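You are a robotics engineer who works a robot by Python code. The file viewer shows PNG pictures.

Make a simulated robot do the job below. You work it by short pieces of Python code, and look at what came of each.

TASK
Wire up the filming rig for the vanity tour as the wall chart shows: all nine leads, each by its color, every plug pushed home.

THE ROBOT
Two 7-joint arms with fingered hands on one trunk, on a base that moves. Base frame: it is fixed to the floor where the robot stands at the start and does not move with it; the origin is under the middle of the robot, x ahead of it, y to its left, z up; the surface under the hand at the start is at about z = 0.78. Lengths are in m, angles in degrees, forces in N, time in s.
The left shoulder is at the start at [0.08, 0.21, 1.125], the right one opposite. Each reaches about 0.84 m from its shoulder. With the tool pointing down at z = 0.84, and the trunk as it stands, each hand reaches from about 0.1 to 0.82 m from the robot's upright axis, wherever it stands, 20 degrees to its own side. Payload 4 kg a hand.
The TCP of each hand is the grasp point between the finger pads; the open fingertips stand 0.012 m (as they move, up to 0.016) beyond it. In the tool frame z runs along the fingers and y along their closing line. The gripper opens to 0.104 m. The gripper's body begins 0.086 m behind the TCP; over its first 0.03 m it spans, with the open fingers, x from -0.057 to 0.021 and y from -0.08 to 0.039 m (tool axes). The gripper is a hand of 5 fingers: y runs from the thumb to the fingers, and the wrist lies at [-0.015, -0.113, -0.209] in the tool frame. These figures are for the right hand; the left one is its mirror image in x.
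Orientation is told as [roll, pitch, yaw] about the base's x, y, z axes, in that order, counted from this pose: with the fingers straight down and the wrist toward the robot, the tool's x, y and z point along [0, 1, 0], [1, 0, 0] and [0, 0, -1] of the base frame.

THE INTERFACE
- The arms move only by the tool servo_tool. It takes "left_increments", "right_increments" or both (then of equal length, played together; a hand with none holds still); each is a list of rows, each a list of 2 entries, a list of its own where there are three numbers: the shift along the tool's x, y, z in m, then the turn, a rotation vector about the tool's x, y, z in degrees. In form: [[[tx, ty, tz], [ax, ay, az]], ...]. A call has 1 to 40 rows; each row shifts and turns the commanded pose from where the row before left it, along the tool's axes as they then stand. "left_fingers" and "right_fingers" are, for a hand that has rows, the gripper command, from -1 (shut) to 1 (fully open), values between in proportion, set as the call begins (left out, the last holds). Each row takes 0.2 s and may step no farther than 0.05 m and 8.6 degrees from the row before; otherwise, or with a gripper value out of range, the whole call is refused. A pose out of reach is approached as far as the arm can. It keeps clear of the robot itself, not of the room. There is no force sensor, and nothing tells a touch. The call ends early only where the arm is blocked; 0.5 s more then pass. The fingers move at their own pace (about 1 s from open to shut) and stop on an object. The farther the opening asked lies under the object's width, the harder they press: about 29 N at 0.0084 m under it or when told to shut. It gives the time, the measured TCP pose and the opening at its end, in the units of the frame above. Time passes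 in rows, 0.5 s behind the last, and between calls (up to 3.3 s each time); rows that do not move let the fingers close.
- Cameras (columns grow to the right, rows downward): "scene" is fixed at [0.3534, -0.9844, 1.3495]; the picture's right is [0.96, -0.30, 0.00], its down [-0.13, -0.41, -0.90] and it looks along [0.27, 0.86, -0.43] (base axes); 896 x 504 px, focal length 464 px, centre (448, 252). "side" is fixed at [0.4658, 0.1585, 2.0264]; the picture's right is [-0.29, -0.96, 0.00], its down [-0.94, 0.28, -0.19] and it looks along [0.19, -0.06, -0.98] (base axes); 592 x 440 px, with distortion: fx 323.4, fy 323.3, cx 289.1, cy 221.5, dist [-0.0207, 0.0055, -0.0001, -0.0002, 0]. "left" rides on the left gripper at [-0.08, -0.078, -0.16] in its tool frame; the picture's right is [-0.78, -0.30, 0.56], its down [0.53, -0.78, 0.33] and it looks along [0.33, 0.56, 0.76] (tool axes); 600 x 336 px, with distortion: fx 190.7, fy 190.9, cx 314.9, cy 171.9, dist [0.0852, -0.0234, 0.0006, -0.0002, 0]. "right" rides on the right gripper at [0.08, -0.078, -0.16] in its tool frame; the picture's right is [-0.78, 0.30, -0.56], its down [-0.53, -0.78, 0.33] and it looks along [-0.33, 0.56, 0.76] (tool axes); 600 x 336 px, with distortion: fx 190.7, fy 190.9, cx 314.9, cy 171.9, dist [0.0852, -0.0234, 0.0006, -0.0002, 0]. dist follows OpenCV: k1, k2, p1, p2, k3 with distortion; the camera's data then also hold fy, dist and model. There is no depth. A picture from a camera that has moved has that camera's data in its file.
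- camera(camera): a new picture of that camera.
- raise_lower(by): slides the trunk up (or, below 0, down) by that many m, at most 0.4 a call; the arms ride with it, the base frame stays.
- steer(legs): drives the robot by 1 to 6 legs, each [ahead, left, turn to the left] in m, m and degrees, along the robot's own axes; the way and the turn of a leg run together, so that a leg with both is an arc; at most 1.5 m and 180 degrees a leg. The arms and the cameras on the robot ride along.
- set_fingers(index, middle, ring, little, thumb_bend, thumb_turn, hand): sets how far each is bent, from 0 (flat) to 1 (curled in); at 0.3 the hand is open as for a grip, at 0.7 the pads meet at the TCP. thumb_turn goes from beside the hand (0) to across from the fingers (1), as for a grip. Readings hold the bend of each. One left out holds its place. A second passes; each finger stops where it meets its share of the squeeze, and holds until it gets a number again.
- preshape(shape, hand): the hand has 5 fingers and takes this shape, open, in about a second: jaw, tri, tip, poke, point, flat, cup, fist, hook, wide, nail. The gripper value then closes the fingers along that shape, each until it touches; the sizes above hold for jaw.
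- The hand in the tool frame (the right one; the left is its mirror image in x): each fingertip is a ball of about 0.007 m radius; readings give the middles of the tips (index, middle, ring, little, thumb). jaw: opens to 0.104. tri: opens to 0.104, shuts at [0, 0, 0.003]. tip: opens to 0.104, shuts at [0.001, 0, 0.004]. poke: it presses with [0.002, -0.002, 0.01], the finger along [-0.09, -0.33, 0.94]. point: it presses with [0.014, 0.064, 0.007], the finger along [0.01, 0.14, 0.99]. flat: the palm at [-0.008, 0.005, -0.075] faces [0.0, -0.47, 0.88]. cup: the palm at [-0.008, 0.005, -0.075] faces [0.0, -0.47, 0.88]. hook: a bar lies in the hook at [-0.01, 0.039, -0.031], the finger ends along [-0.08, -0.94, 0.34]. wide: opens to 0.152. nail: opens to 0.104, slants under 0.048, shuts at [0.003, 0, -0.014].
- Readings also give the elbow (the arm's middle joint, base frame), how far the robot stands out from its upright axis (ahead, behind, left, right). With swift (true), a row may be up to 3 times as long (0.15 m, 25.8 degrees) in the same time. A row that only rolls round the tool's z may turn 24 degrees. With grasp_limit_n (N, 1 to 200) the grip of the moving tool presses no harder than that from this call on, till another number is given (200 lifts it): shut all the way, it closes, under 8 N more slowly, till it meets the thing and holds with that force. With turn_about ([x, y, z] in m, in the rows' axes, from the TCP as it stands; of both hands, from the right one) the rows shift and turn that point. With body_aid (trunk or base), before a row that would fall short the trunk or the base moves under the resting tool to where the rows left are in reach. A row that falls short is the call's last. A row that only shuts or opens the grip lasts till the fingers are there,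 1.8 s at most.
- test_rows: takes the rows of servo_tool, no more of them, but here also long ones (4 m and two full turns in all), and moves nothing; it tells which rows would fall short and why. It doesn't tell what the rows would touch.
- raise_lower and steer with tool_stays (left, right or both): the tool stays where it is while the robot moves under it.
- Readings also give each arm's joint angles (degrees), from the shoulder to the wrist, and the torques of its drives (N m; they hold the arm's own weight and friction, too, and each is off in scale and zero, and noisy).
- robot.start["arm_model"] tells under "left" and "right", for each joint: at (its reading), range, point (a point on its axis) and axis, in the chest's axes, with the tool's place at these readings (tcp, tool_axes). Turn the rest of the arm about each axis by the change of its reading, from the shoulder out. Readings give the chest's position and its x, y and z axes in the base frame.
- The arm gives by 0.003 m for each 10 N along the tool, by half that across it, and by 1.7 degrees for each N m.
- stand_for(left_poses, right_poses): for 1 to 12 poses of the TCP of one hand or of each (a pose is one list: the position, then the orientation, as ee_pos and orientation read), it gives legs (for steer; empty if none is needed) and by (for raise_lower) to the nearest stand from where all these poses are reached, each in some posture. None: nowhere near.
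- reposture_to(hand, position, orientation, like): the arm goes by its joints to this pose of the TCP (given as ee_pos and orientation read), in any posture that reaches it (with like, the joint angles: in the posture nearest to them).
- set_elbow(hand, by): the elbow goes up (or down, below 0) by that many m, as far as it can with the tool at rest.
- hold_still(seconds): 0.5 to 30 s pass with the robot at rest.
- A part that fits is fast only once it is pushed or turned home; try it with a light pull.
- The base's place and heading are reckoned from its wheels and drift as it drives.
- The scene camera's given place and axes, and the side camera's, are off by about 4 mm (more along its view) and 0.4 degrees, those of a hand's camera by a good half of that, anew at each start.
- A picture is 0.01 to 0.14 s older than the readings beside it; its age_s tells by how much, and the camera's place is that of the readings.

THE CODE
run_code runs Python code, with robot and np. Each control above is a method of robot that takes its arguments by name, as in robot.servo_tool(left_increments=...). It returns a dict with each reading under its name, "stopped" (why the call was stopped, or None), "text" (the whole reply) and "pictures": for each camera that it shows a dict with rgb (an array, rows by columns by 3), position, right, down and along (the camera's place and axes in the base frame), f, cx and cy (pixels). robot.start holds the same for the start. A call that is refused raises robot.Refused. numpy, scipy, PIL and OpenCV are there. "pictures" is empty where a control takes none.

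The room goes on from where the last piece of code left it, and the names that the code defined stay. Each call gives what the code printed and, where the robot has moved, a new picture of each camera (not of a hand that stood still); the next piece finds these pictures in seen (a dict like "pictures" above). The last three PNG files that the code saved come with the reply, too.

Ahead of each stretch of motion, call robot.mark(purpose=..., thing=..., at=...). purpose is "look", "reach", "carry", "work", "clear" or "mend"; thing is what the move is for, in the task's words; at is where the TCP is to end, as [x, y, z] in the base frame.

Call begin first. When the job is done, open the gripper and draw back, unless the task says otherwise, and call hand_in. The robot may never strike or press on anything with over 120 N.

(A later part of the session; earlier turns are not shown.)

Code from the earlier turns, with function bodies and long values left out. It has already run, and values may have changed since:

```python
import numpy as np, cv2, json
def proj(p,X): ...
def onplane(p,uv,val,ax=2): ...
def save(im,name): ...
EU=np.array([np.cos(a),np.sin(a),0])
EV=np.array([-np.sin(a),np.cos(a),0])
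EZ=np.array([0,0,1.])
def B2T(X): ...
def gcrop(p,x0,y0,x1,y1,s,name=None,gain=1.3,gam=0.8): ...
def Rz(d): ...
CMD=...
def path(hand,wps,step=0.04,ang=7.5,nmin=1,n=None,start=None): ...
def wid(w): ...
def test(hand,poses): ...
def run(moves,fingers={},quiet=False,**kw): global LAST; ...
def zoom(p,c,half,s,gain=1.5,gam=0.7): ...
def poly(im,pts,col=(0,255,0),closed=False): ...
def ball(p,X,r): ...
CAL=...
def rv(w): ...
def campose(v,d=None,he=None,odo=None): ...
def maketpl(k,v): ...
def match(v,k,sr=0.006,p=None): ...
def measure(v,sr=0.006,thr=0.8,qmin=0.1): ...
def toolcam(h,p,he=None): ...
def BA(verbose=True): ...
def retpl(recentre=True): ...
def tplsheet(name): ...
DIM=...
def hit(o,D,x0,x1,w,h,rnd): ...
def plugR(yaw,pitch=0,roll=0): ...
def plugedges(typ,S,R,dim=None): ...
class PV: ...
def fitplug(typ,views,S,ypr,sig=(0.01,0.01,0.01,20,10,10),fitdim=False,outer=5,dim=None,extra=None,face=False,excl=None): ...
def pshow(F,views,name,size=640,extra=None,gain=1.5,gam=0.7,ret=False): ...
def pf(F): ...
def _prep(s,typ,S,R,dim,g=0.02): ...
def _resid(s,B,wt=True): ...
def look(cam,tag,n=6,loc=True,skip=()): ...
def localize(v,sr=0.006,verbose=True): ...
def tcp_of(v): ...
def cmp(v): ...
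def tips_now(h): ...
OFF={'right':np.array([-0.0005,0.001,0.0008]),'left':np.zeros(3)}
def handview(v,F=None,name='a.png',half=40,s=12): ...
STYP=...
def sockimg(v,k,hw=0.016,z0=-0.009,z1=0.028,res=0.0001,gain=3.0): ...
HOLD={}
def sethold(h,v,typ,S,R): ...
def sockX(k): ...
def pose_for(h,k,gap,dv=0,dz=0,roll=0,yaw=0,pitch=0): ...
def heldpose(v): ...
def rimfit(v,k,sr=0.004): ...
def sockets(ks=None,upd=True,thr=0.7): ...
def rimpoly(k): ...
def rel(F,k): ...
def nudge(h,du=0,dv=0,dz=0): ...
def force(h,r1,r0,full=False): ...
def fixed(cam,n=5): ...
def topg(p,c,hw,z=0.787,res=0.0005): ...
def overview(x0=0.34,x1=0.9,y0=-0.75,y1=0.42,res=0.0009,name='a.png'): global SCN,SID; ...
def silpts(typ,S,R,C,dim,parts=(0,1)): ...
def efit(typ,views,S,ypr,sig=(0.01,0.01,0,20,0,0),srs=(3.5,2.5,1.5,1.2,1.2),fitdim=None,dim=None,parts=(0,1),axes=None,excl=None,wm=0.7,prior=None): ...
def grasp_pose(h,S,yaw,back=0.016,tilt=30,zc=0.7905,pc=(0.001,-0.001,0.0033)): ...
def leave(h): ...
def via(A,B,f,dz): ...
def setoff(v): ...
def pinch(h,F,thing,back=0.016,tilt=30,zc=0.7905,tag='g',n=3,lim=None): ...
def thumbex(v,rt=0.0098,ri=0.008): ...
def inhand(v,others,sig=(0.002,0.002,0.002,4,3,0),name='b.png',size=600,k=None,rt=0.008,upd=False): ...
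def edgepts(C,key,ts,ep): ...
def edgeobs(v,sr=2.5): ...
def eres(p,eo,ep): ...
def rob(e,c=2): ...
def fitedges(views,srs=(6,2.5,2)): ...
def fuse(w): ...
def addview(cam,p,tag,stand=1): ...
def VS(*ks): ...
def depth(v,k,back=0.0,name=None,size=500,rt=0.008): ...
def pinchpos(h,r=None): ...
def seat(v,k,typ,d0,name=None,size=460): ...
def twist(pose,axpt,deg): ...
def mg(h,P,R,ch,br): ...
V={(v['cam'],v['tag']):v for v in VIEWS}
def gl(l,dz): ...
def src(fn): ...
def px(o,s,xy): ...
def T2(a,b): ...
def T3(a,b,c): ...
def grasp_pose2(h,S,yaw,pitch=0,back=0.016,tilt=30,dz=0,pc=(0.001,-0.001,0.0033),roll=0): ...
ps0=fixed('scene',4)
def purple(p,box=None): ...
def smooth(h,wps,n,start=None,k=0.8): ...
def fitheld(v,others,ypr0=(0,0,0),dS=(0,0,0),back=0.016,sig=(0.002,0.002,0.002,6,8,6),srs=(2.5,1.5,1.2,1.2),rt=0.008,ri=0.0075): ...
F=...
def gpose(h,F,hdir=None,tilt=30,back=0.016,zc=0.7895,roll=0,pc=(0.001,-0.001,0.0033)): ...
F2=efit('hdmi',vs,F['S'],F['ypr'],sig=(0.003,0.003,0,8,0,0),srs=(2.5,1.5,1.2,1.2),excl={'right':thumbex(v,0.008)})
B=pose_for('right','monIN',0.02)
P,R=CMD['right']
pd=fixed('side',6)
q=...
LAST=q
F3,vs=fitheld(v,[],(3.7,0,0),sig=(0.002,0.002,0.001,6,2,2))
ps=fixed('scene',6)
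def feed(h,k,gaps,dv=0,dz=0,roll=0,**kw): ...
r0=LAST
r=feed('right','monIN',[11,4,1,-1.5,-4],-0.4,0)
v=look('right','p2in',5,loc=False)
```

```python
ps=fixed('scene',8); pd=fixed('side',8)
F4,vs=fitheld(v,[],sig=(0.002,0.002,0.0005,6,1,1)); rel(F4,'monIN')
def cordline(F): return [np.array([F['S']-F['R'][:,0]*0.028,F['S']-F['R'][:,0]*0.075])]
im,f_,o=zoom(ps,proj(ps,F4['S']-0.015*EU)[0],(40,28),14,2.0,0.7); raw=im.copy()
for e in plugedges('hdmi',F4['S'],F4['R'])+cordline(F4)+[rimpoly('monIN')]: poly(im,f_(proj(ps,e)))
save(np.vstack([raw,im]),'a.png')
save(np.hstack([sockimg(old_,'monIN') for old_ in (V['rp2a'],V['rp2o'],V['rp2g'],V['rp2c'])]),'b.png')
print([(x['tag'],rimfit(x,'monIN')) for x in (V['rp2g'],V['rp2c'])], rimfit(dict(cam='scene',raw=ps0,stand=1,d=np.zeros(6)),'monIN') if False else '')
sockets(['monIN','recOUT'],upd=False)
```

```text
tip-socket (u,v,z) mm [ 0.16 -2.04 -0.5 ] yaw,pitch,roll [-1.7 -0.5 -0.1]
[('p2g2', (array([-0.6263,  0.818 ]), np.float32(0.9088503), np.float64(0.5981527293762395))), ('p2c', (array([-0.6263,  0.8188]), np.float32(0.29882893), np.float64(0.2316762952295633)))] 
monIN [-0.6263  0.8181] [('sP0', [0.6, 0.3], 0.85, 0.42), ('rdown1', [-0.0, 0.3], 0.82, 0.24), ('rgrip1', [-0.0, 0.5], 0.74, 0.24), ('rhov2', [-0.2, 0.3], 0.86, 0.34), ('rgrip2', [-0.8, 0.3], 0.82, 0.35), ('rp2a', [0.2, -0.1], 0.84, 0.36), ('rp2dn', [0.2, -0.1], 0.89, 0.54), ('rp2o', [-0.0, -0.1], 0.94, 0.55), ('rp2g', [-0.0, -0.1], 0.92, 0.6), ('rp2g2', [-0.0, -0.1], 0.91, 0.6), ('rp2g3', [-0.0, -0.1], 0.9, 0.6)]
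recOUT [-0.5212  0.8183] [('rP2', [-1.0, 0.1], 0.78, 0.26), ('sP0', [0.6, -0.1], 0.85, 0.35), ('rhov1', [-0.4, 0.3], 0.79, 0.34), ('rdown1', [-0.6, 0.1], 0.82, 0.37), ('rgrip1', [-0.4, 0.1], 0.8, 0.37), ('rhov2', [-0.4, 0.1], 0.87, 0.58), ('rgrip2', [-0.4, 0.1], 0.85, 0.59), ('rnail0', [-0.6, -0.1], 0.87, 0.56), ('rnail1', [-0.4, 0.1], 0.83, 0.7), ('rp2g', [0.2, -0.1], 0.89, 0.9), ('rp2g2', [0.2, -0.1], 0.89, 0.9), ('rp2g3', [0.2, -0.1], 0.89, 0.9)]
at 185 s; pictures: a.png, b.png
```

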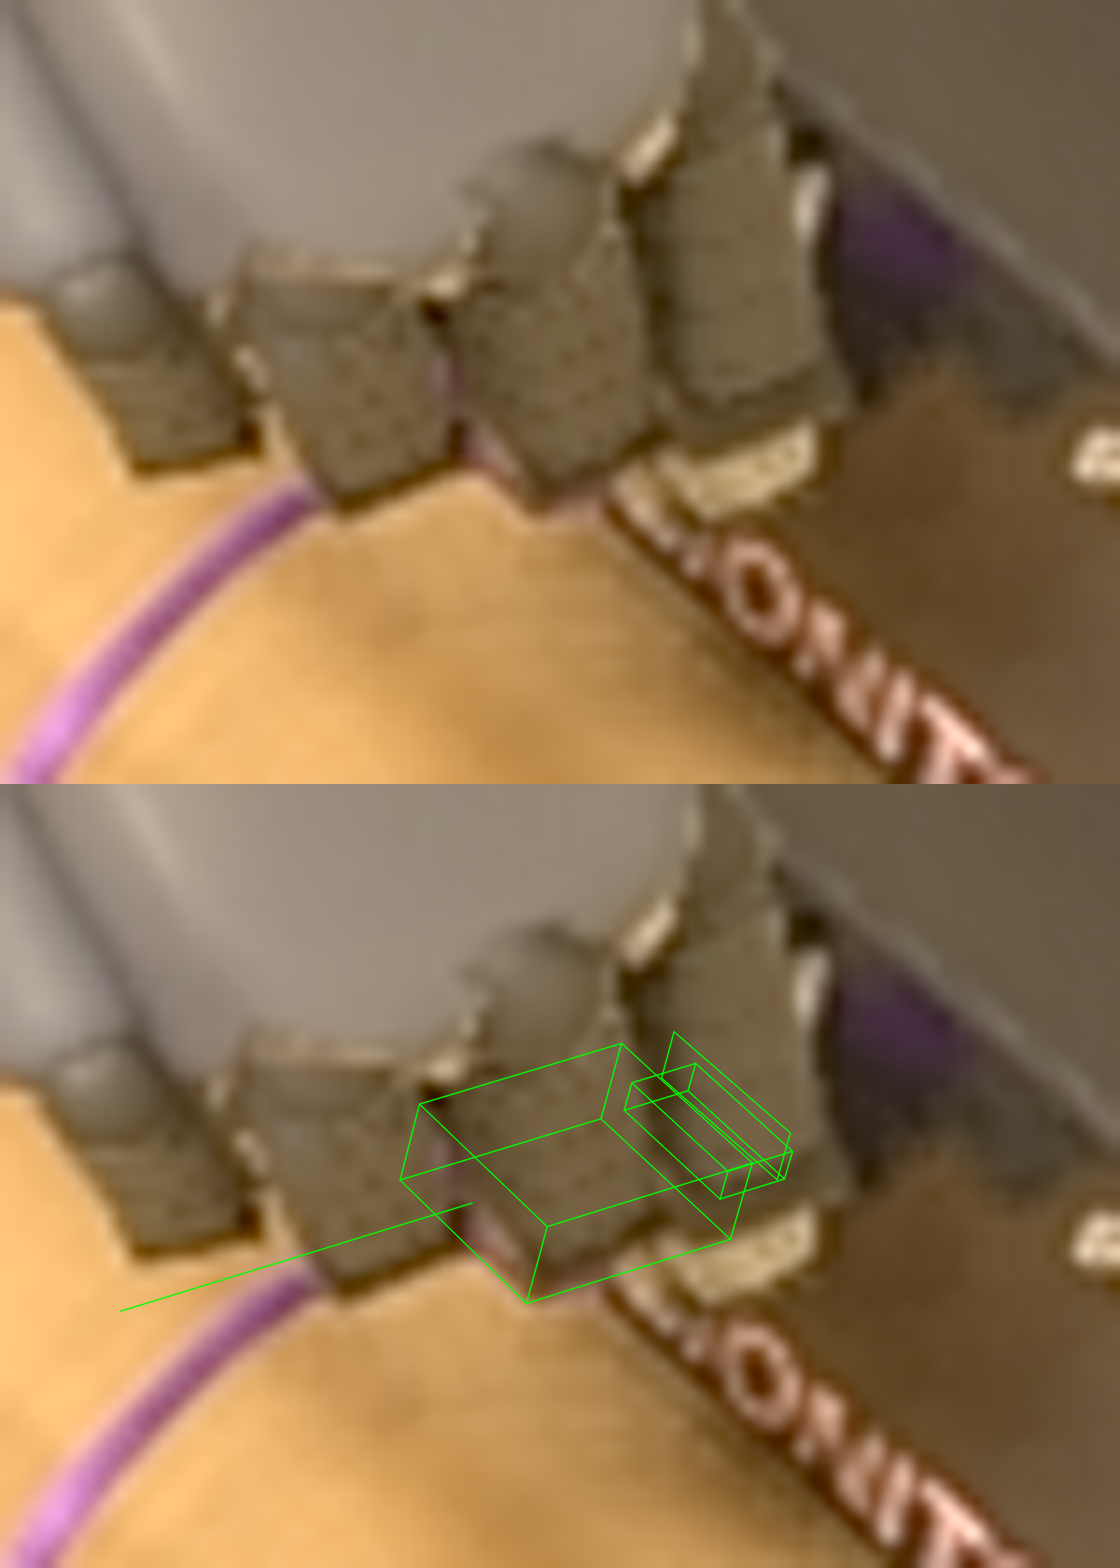

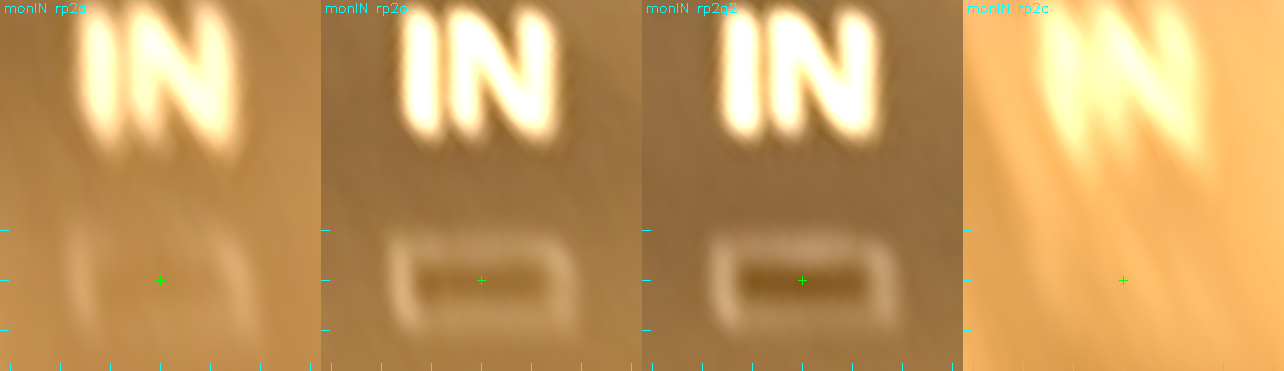

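```python
robot.mark(purpose='mend',thing='purple lead into monitor IN',at=pose_for('right','monIN',-0.009)[0].tolist())
pp=[pose_for('right','monIN',g*1e-3,dv*1e-3,0) for g,dv in [(1.0,-0.2),(2.0,1.2),(0.5,1.2),(-2,1.2),(-4,1.2)]]
r=run({'right':pp}); force('right',r,r0)
v=look('right','p2in2',5,loc=False); cmp(v); depth(v,'monIN',0.0,'a.png')
```

```text
right t 186.1 stop None pos [ 0.8313 -0.5649  0.8251] err mm [-3.1 -0.   1.4] rot err [ 0.03  0.33 -0.07] w 0.016
   q [51.8, 77.6, -115.9, 64.2, -144.1, 59.6, -34.9] elbow [0.471, -0.5332, 1.1445] chest [0.2238, -0.0826, 1.1997] tips [0.0006, 0.0137, 0.003] [-0.0011, -0.0141, 0.0018]
hand pushes (u,v,z) N [ 6.6 -1.2 -2.6] resid [-0.32  0.79 -0.   -0.25  0.11  0.   -0.04]
vision-cmd [-2.5  0.2  1.8] [-0.02  0.31 -0.12] read-cmd [-3.1 -0.   1.4] cam-cmd [-2.5  0.2  1.8] fk-cmd [-3.4 -0.5  3. ]
in hand shift [-0.4  0.3  0. ] tip-socket (u,v,z) mm [2.74 0.53 1.1 ] yaw,pitch,roll [-0.2 -0.3  0. ]
at 186 s; pictures: scene, side, a.png
```

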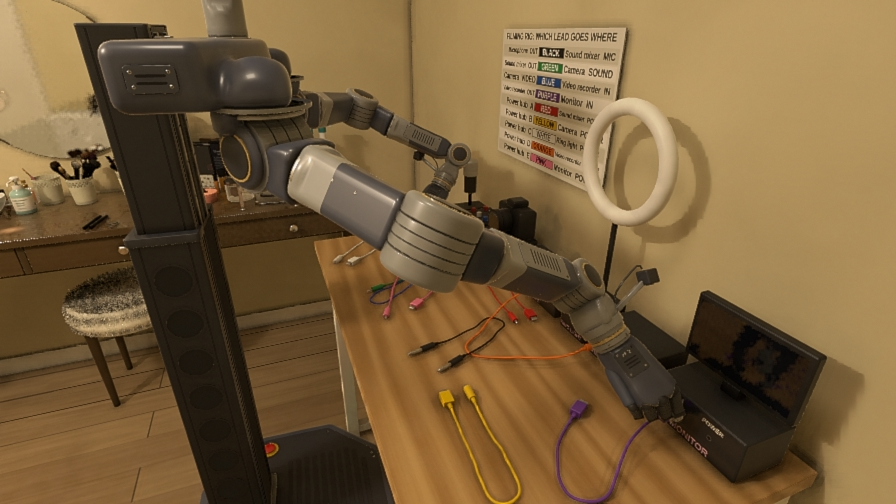

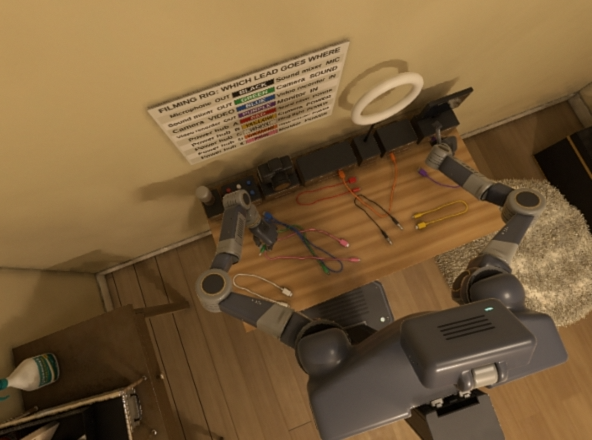

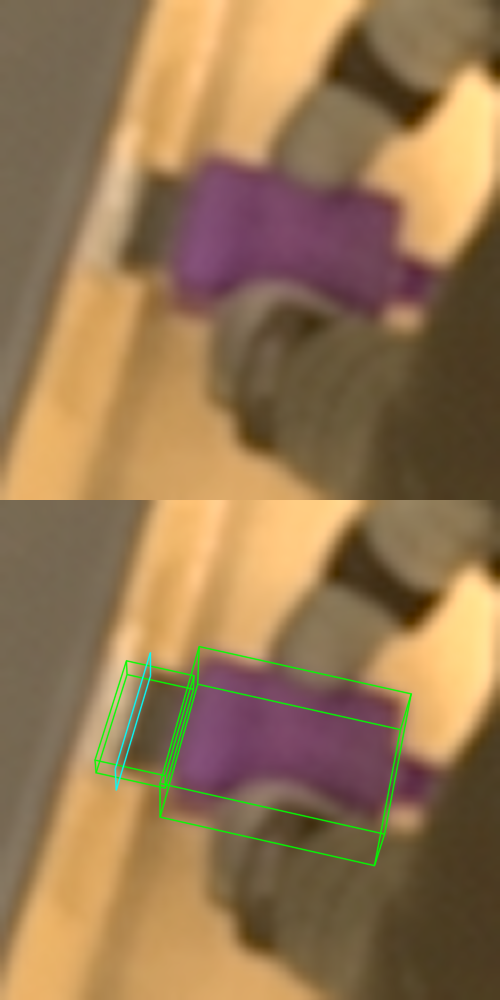

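```python
robot.mark(purpose='work',thing='purple lead into monitor IN',at=pose_for('right','monIN',-0.009)[0].tolist())
r=feed('right','monIN',[-7,-10,-13],1.1,0); force('right',r,r0)
v=look('right','p2in3',5,loc=False); cmp(v); depth(v,'monIN',0.0,'a.png')
```

```text
right t 187.0 stop None pos [ 0.8372 -0.5673  0.8263] err mm [-6.2 -3.   2.6] rot err [ 0.03  0.33 -0.27] w 0.016
   q [50.6, 77.4, -115.4, 61.9, -143.0, 59.2, -36.0] elbow [0.4755, -0.5337, 1.1478] chest [0.2224, -0.0817, 1.2] tips [0.0009, 0.014, 0.0028] [-0.0045, -0.0128, 0.0016]
hand pushes (u,v,z) N [14.7 -1.7 -4.9] resid [-0.22  0.86 -0.08 -0.2   0.07 -0.02 -0.07]
vision-cmd [-6.  -2.9  2.1] [ 0.01  0.41 -0.3 ] read-cmd [-6.2 -3.   2.6] cam-cmd [-6.  -2.9  2.1] fk-cmd [-7.2 -2.6  3.9]
in hand shift [ 1.  -2.1  0. ] tip-socket (u,v,z) mm [ 9.36 -5.13  1.43] yaw,pitch,roll [-2.6 -0.4  0. ]
at 187 s; pictures: scene, right, side, a.png
```

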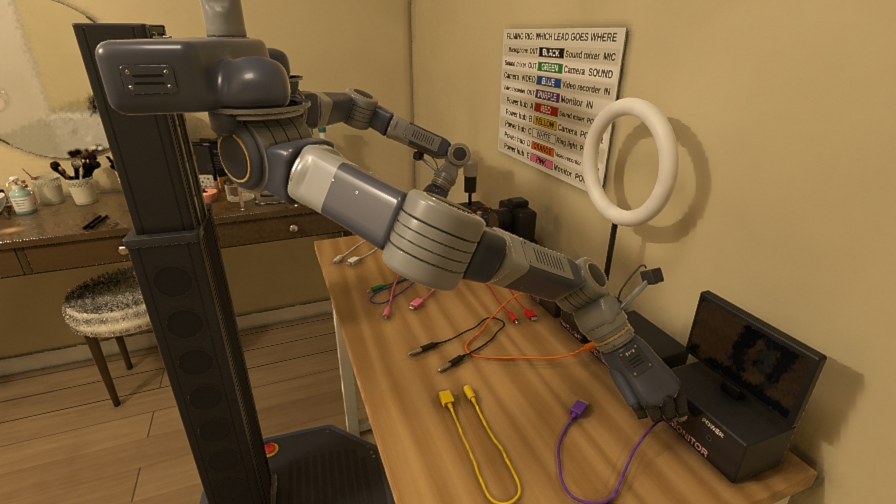

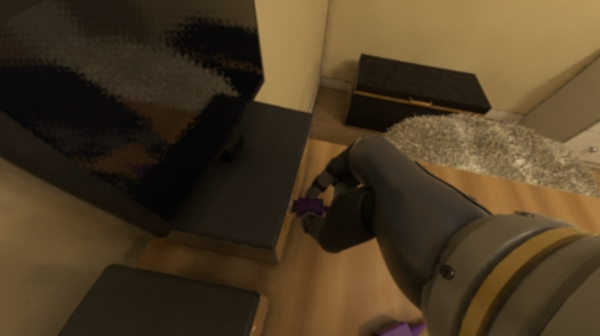

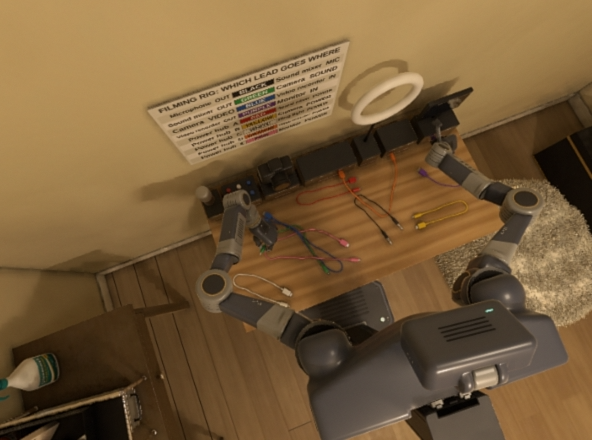

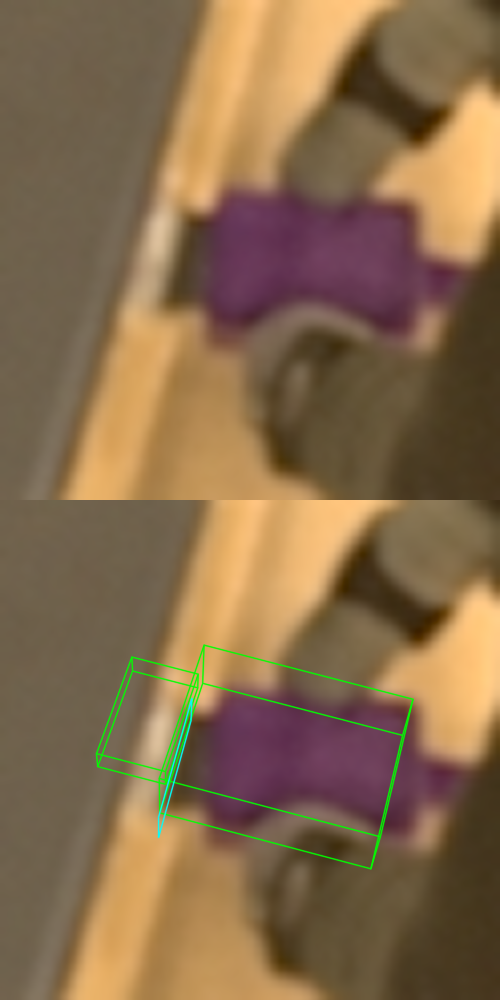

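```python
def plugnow(v,k,d0=0.004,yaw0=0,rt=0.008,show=None,size=520):
    """fit the body of a partly inserted plug; returns fit"""
    h=v['cam']; typ=STYP[k]; best_=None
    tx=thumbex(v,rt); tc=toolcam(h,v['raw']); ip=np.array(v['read'][h+'_fingertips'][0]); b=ball(tc,ip,0.0075); cc=b.mean(0); rr=np.linalg.norm(b-cc,axis=1).mean()
    ex=lambda uv,X: tx(uv,X)|(np.linalg.norm(uv-cc,axis=1)<rr)
    for d in (d0-0.003,d0,d0+0.003):
        for y in (yaw0-7,yaw0,yaw0+7):
            for dv in (-0.002,0,0.002):
                R=plugR(CAL['ang']+y,0,0); S=sockX(k)+dv*EV-d*R[:,0]
                F=efit(typ,[(h,campose(v))],S,[CAL['ang']+y,0,0],sig=(0.003,0.002,0,6,0,0),srs=(2,1.2,1.2),axes=[EU,EV,EZ],parts=(0,),excl={h:ex})
                F['q']=sum(w.sum() for _,w in F['pts'])/(0.2+F['sc'])
                if best_ is None or F['q']>best_['q']: best_=F
    F=best_; print('shoulder gap mm %.1f'%(-B2T(F['S']-sockX(k))[0]*1e3),'sc',F['sc'],end=' '); rel(F,k)
    if show: pshow(F,[(h,campose(v))],show,size,extra=[rimpoly(k)],gain=2.2)
    return F
F5=plugnow(v,'monIN',0.004,7,show='a.png')
print(r['robot x, y, heading'],r['chest axes'],r0['robot x, y, heading'],r0['chest axes'])
```

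```text
shoulder gap mm 3.7 sc 0.14 tip-socket (u,v,z) mm [5.16 0.79 0.  ] yaw,pitch,roll [ 9.6 -0.   0. ]
[0.2231, -0.083, -0.2] [[1.0, -0.0021, -0.0003], [0.0021, 1.0, -0.0002], [0.0003, 0.0002, 1.0]] [0.2233, -0.083, -0.2] [[1.0, -0.0015, -0.0029], [0.0015, 1.0, 0.0003], [0.0029, -0.0003, 1.0]]
at 187 s; pictures: a.png
```

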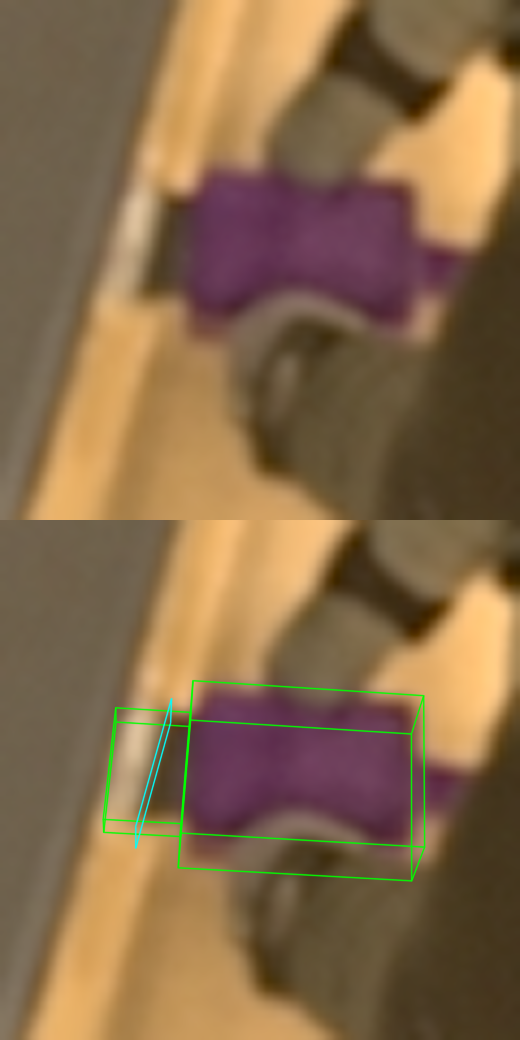

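```python
def swing(pose,k,dyaw=0,du=0,dv=0,dz=0):
    P,R=pose; c=sockX(k); Q=Rz(dyaw); return c+Q@(P-c)+(du*EU+dv*EV+dz*EZ)*1e-3,Q@R
Pz=tuple(CMD['right'])
r=run({'right':[swing(Pz,'monIN',-4,0,1.0,-0.6),swing(Pz,'monIN',-8,0.5,2.0,-1.2),swing(Pz,'monIN',-8,1,2.0,-1.2)]}); force('right',r,r0)
v=look('right','p2in4',5,loc=False); cmp(v); F5=plugnow(v,'monIN',0.003,2,show='a.png')
```

```text
right t 187.8 stop None pos [ 0.8377 -0.5635  0.8253] err mm [-6.5 -2.8  2.8] rot err [-0.02  0.34 -0.57] w 0.0164
   q [46.4, 76.3, -113.6, 58.4, -141.1, 66.2, -31.5] elbow [0.49, -0.5197, 1.1395] chest [0.2227, -0.082, 1.2] tips [0.0009, 0.014, 0.0028] [-0.0038, -0.012, 0.0015]
hand pushes (u,v,z) N [14.4  1.  -4.7] resid [-0.54  0.43 -0.33 -0.15  0.12  0.03  0.12]
vision-cmd [-6.3 -1.3  2.9] [-0.02  0.4  -0.53] read-cmd [-6.5 -2.8  2.8] cam-cmd [-6.3 -1.3  2.9] fk-cmd [-8.4 -3.   3.8]
shoulder gap mm 1.2 sc 0.21 tip-socket (u,v,z) mm [ 7.74 -0.65  0.  ] yaw,pitch,roll [-5. -0.  0.]
at 188 s; pictures: scene, right, side, a.png
```

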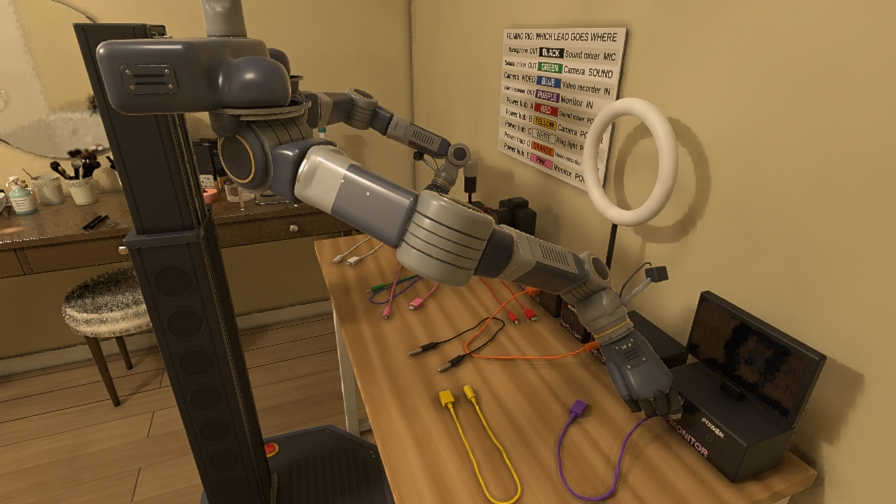

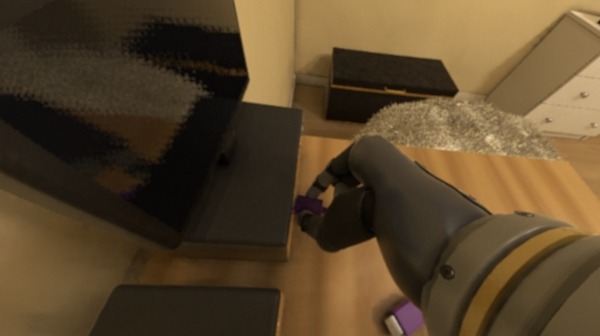

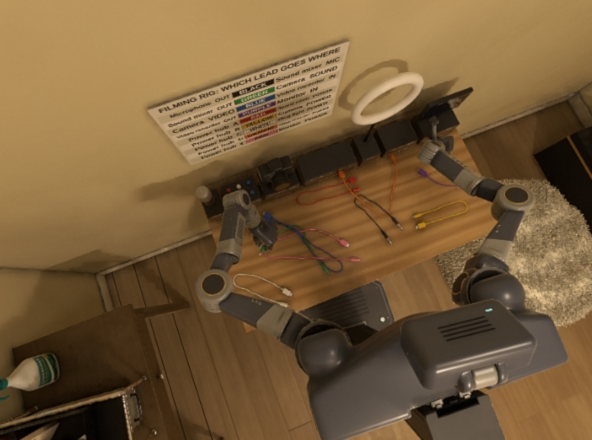

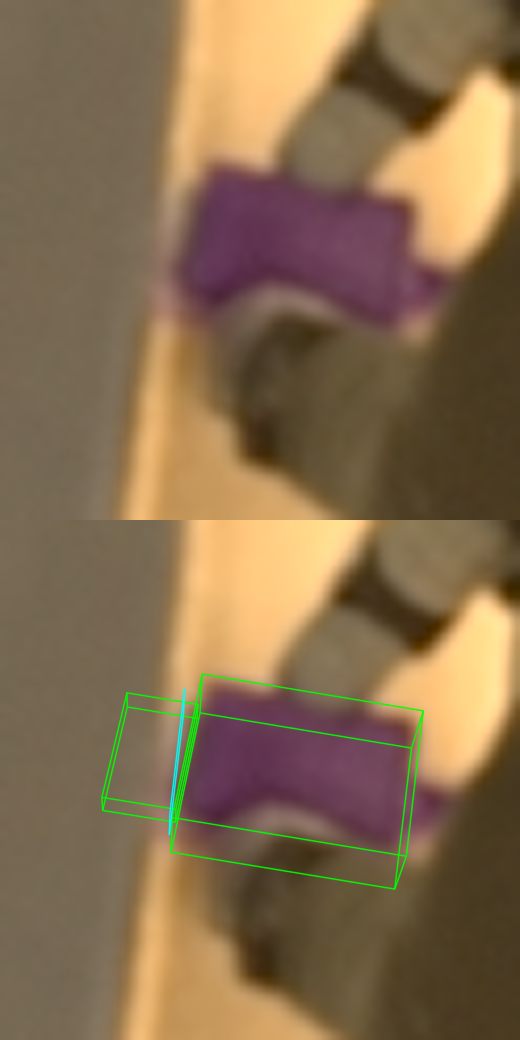

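```python
r=run({'right':[swing(Pz,'monIN',-5,1,1.5,-1.2),swing(Pz,'monIN',-4,1.5,1.2,-1.2)]}); force('right',r,r0)
v=look('right','p2in5',5,loc=False); cmp(v); F5=plugnow(v,'monIN',0.001,0,show='a.png')
```

```text
right t 188.8 stop None pos [ 0.839  -0.563   0.8247] err mm [-5.8 -0.8  2.2] rot err [-0.34  0.47 -0.17] w 0.0164
   q [48.0, 76.7, -114.8, 60.0, -142.3, 62.9, -33.5] elbow [0.4848, -0.5216, 1.1408] chest [0.2224, -0.0813, 1.2] tips [0.0009, 0.014, 0.0028] [0.0005, -0.0137, 0.002]
hand pushes (u,v,z) N [14.4 -2.9 -5. ] resid [-0.04  1.23 -0.49  0.06  0.04 -0.04 -0.03]
vision-cmd [-5.4 -0.6  2.5] [-0.4   0.51 -0.17] read-cmd [-5.8 -0.8  2.2] cam-cmd [-5.4 -0.6  2.5] fk-cmd [-7.6 -0.3  3.1]
shoulder gap mm -0.9 sc 0.24 tip-socket (u,v,z) mm [ 9.91 -0.98  0.  ] yaw,pitch,roll [-5.6 -0.   0. ]
at 189 s; pictures: scene, right, side, a.png
```

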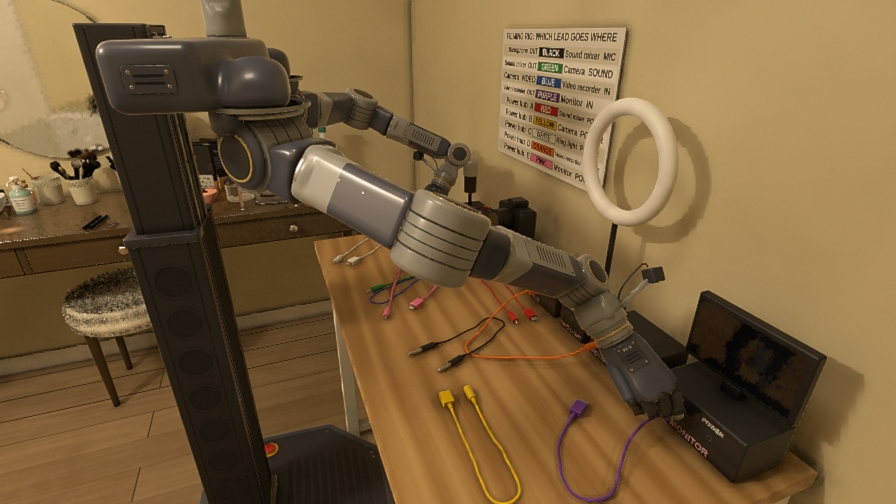

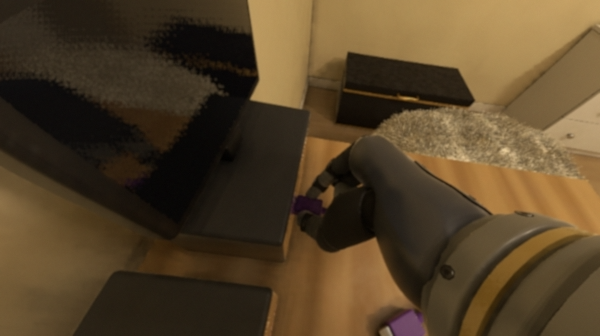

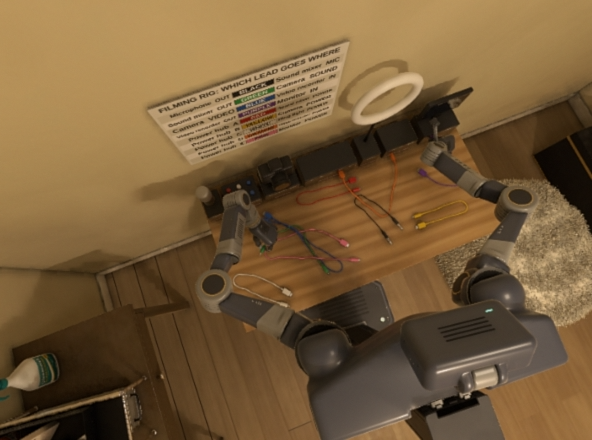

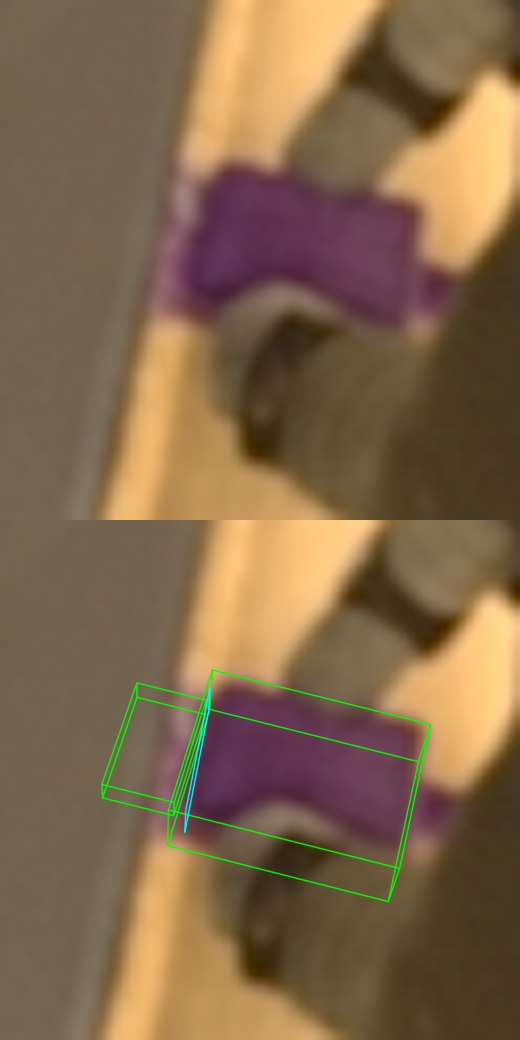

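```python
r=run({'right':[swing(Pz,'monIN',-3,1.0,0.3,-1.2),swing(Pz,'monIN',-2.5,1.0,-0.4,-1.2)]}); force('right',r,r0)
v=look('right','p2in6',5,loc=False); cmp(v); F5=plugnow(v,'monIN',0.001,0,show='a.png')
```

```text
right t 189.5 stop None pos [ 0.8387 -0.5636  0.8244] err mm [-5.7  0.6  1.9] rot err [-0.16  0.35  0.13] w 0.0164
   q [49.1, 77.0, -115.1, 60.8, -142.6, 61.1, -34.5] elbow [0.4788, -0.5285, 1.14] chest [0.2228, -0.0812, 1.2] tips [0.0009, 0.014, 0.0028] [0.0005, -0.0137, 0.002]
hand pushes (u,v,z) N [12.9 -3.6 -4.7] resid [-0.07  1.46 -0.62  0.09  0.01 -0.05 -0.06]
vision-cmd [-5.5  0.6  1.6] [-0.17  0.38  0.11] read-cmd [-5.7  0.6  1.9] cam-cmd [-5.5  0.6  1.6] fk-cmd [-6.5  0.6  3.7]
shoulder gap mm -0.5 sc 0.28 tip-socket (u,v,z) mm [9.46 0.33 0.  ] yaw,pitch,roll [-1.8 -0.   0. ]
at 190 s; pictures: scene, side, a.png
```

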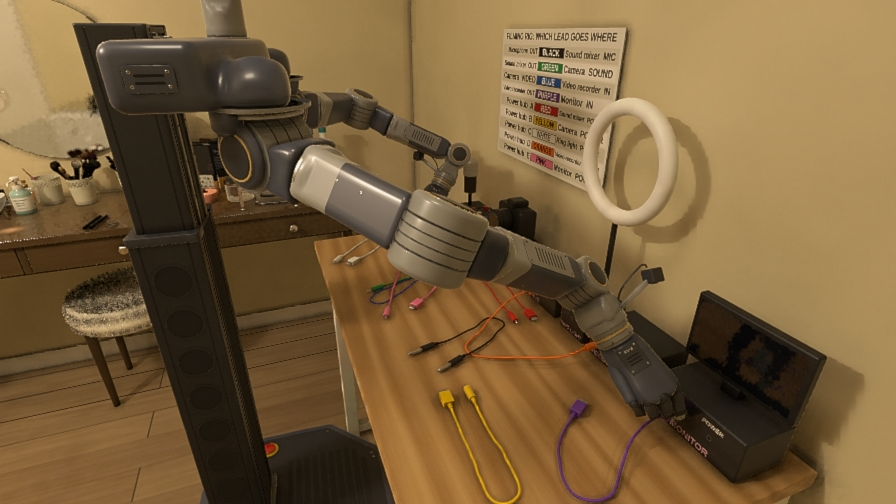

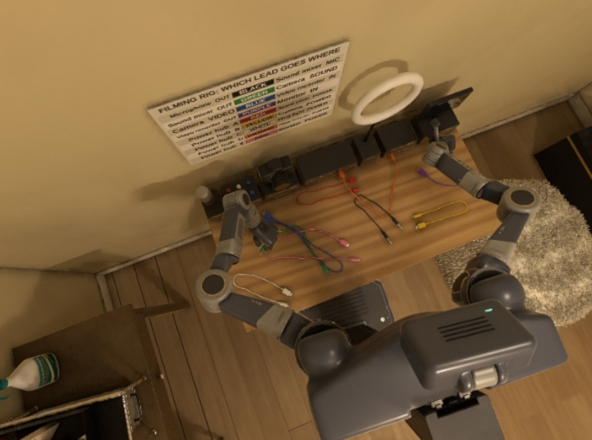

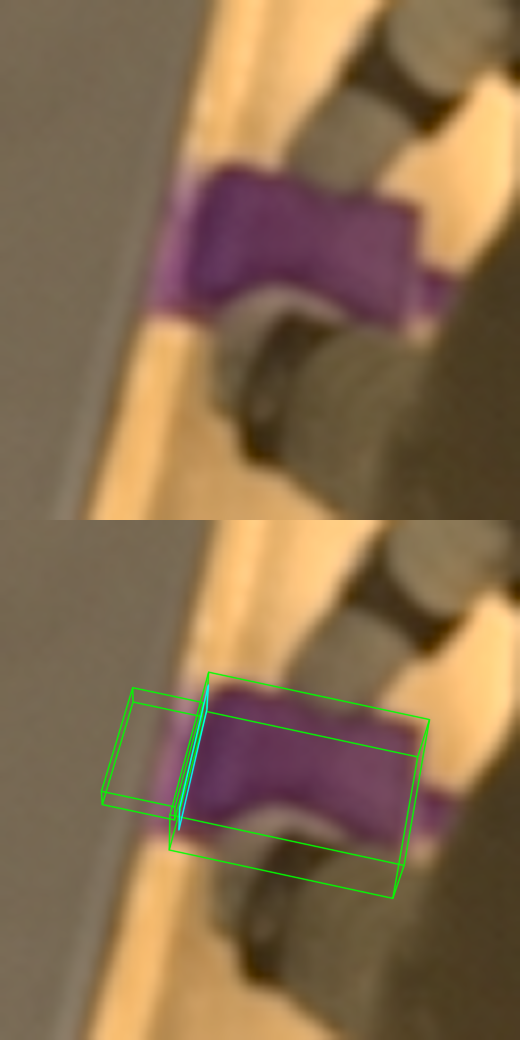

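```python
Pz=tuple(CMD['right'])
robot.mark(purpose='work',thing='purple lead, light pull at monitor IN',at=nudge('right',-8.5)[0].tolist())
r=run({'right':[nudge('right',-4.5,0,0.6),nudge('right',-8.5,-0.3,1.2)]}); force('right',r,r0)
v=look('right','p2pull',5,loc=False); cmp(v); F5=plugnow(v,'monIN',0.001,0,show='a.png')
```

```text
right t 190.2 stop None pos [ 0.8372 -0.5636  0.8236] err mm [ 1.2  1.5 -0.1] rot err [-0.07  0.14  0.43] w 0.0159
   q [50.2, 77.3, -115.4, 62.6, -143.4, 61.2, -33.7] elbow [0.475, -0.5305, 1.1401] chest [0.2253, -0.0827, 1.1998] tips [0.0019, 0.0132, 0.0035] [0.0012, -0.0144, 0.002]
hand pushes (u,v,z) N [ 0.2 -1.6 -1.4] resid [ 0.06  0.6  -0.43  0.18  0.09 -0.02  0.13]
vision-cmd [1.7 1.5 0. ] [-0.12  0.12  0.45] read-cmd [ 1.2  1.5 -0.1] cam-cmd [1.7 1.5 0. ] fk-cmd [-0.   1.   2.5]
shoulder gap mm -0.8 sc 0.2 tip-socket (u,v,z) mm [ 9.8 -0.1  0. ] yaw,pitch,roll [-4.4 -0.   0. ]
at 190 s; pictures: scene, side, a.png
```

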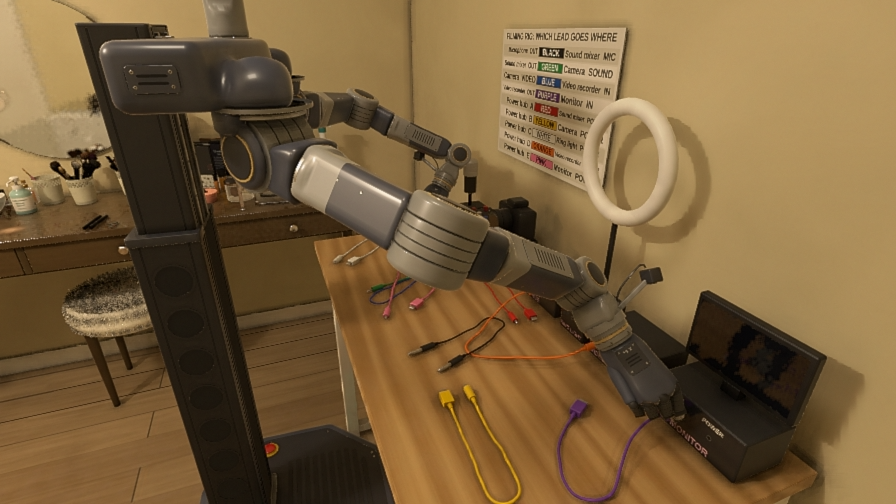

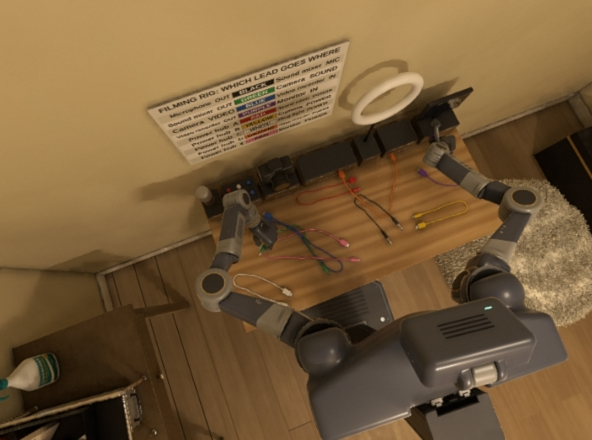

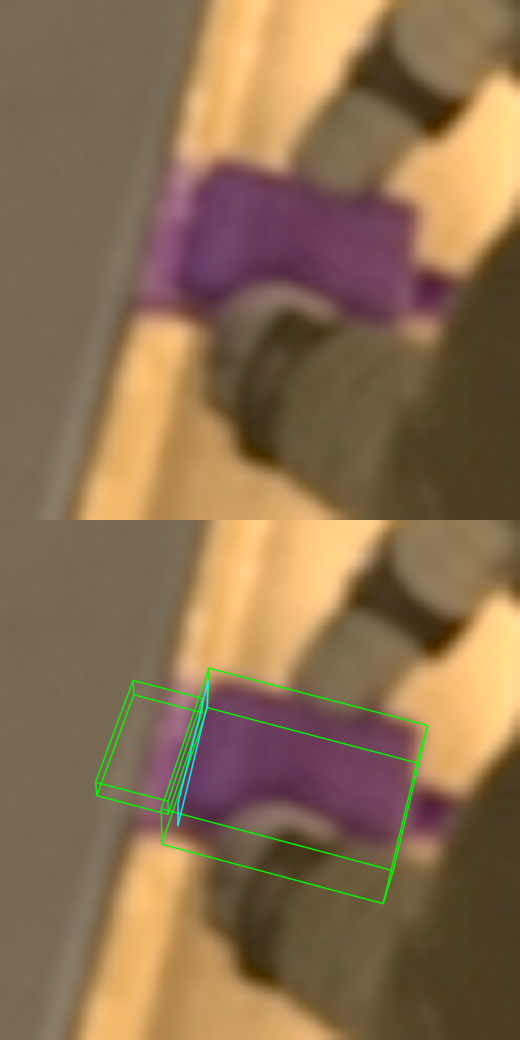

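```python
def colormask(p,name):
    im=(p['f32'] if 'f32' in p else p['rgb'].astype(np.float32)); R_,G_,B_=[im[...,i] for i in range(3)]; s=R_+G_+B_+1
    return dict(purple=(B_-G_>8)&(R_-G_>8)&(R_<B_*1.45), green=(G_-R_>12)&(G_-B_>10), blue=(B_-R_>8)&(B_>=G_-4), pink=(R_-G_>45)&(B_>G_*0.85)&(R_>B_*1.25),
      red=(R_>2.3*G_)&(R_>70), yellow=(B_<0.22*R_)&(G_>0.62*R_)&(R_>110), white=(B_>0.66*R_)&(R_>140)&(G_>0.8*R_), black=(s<190)&(R_<1.7*B_+10))[name]
def find(typ,c,yaw,views,z=None,dyaws=(-20,-10,0,10,20),r=0.006,excl=None,zs=0.0,ps_=0):
    """coarse search then edge fit of a lying plug; c = guess of shoulder (x,y)"""
    z=z or (0.781+DIM[typ][2]/2+0.0001); best_=None
    for dy in dyaws:
        for dx,dy2 in [(0,0),(r,0),(-r,0),(0,r),(0,-r)]:
            F=efit(typ,views,[c[0]+dx,c[1]+dy2,z],[yaw+dy,0,0],sig=(0.006,0.006,zs,12,ps_,0),srs=(2.5,1.5,1.2),excl=excl)
            F['q']=sum(w.sum() for _,w in F['pts'])/(0.25+F['sc'])
            if best_ is None or F['q']>best_['q']: best_=F
    return best_
ps=fixed('scene',6); pd=fixed('side',6)
c=onplane(ps,(583,402.5),0.7866); c2=onplane(ps,(574.5,415),0.7866); print(c,c2); d=np.ravel(c-c2)
F1=find('hdmi',np.ravel(c),np.degrees(np.arctan2(d[1],d[0])),[('s',ps)]); pf(F1); pshow(F1,[('s',ps),('d',pd),('right',campose(v))],'a.png',420)
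```

```text
[[ 0.7462 -0.4789  0.7866]] [[ 0.7176 -0.4996  0.7866]]
hdmi S [ 0.743  -0.4803  0.7866] ypr [32.9  0.   0. ] dim [28.  19.1 11.   9.  14.1  4. ] sd [0.39 0.44 0.  ] [1.4 0.  0. ] 0.21
at 190 s; pictures: a.png
```

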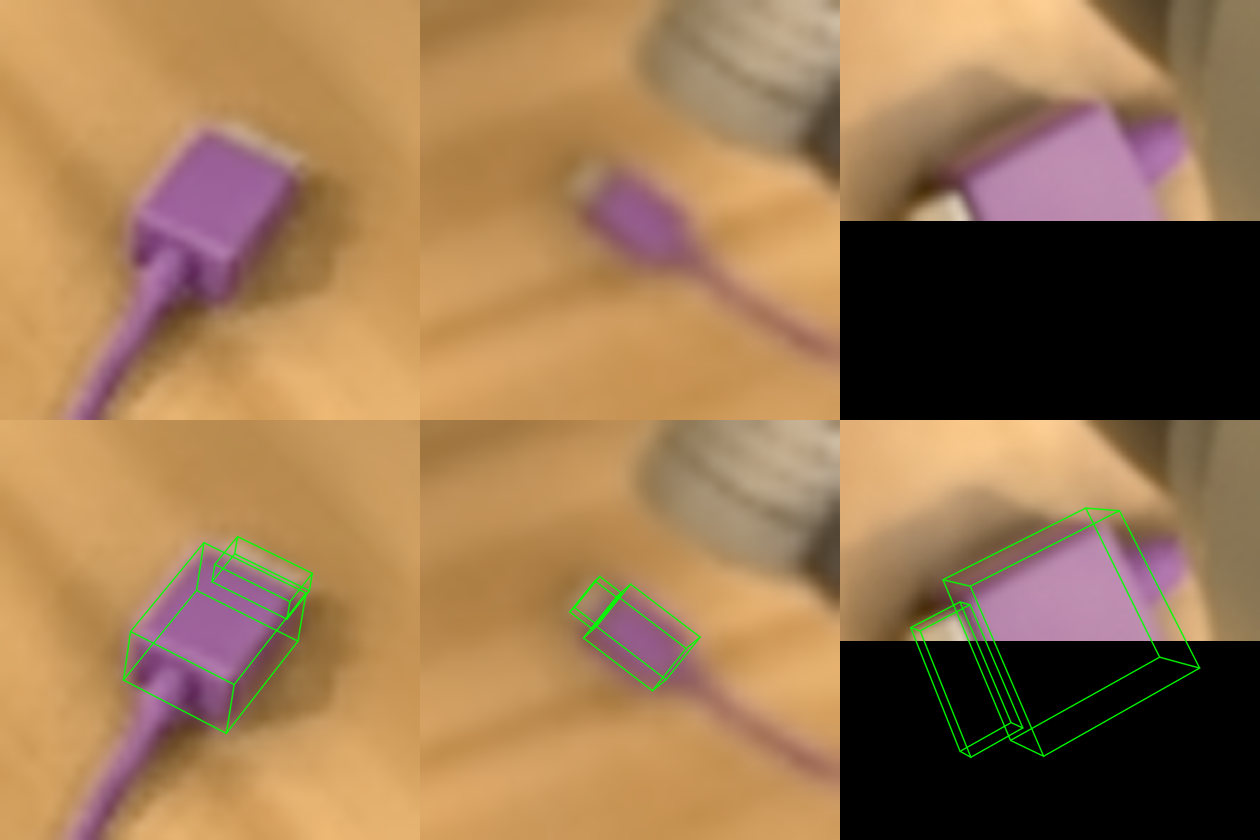

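```python
OFF['right']=np.array([-0.0014,0.0006,0.0004])
G=gpose('right',F1,28,23,0.014,0.7900); Hv=(G[0]+[0,0,0.025],G[1])
def letgo(h,w=0.028,ease=2.5):
    P,R=nudge(h,ease); robot.mark(purpose='clear',thing='seated plug',at=(P-0.01*EU+[0,0,0.022]).tolist())
    return run({h:[(P,R),(P,R)]},{h:wid(w)},quiet=True)
P,R=nudge('right',2.5); up=(P-0.012*EU+[0,0,0.022],R)
pp=path('right',[up,via(up,Hv,0.6,0.012),Hv],start=(P,R)); print(len(pp),test('right',pp+[G])[:200])
letgo('right',0.030)
robot.mark(purpose='reach',thing='purple lead',at=G[0].tolist())
r=run({'right':pp},{'right':wid(0.036)})
V['rp1h']=v=look('right','p1h',6); cmp(v); setoff(v); ps=fixed('scene',6)
F=efit('hdmi',[('right',campose(v))],F1['S'],F1['ypr'],sig=(0.004,0.004,0,8,0,0),excl={'right':thumbex(v,0.009)}); pf(F)
handview(v,F,'a.png',half=40,s=9)
gcrop(campose(v),0,60,330,336,4,'b.png',gain=2.0)
gcrop(ps,560,310,740,460,7,'c.png',gain=2.0)
```

```text
7 every row is in reach
right fingertips at the last pose, as now bent (base frame): [[0.738, -0.501, 0.79], [0.702, -0.503, 0.844], [0.685, -0.509, 0.844], [0.673, -0.514, 0.843], [0.725, -0.477, 0.791
right t 192.8 stop None pos [ 0.7288 -0.4897  0.8192] err mm [-2.4  0.8  2. ] rot err [-0.18  0.13  0.1 ] w 0.0358
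   q [70.0, 83.7, -126.5, 95.6, -156.6, 49.5, -43.6] elbow [0.3875, -0.5829, 1.176] chest [0.2242, -0.0814, 1.1974] tips [0.0003, 0.025, 0.0044] [0.0001, -0.026, 0.003]
loc right p1h ['recPOW', 'recIN', 'recOUT', 'monIN', 'monPOW', 'nRec2'] rms 0.02 d [-0.2 -0.7  0.1] [ 0.    0.01 -0.03] sd [0.31 0.31 0.29]
vision-cmd [-2.5  0.6  2.1] [-0.19  0.18  0.04] read-cmd [-2.4  0.8  2. ] cam-cmd [-2.3  1.2  2. ] fk-cmd [-3.8  1.2  2.3]
hdmi S [ 0.7436 -0.479   0.7866] ypr [32.8  0.   0. ] dim [28.  19.1 11.   9.  14.1  4. ] sd [0.17 0.19 0.  ] [0.8 0.  0. ] 0.23
at 193 s; pictures: scene, right, side, a.png, b.png, c.png
```

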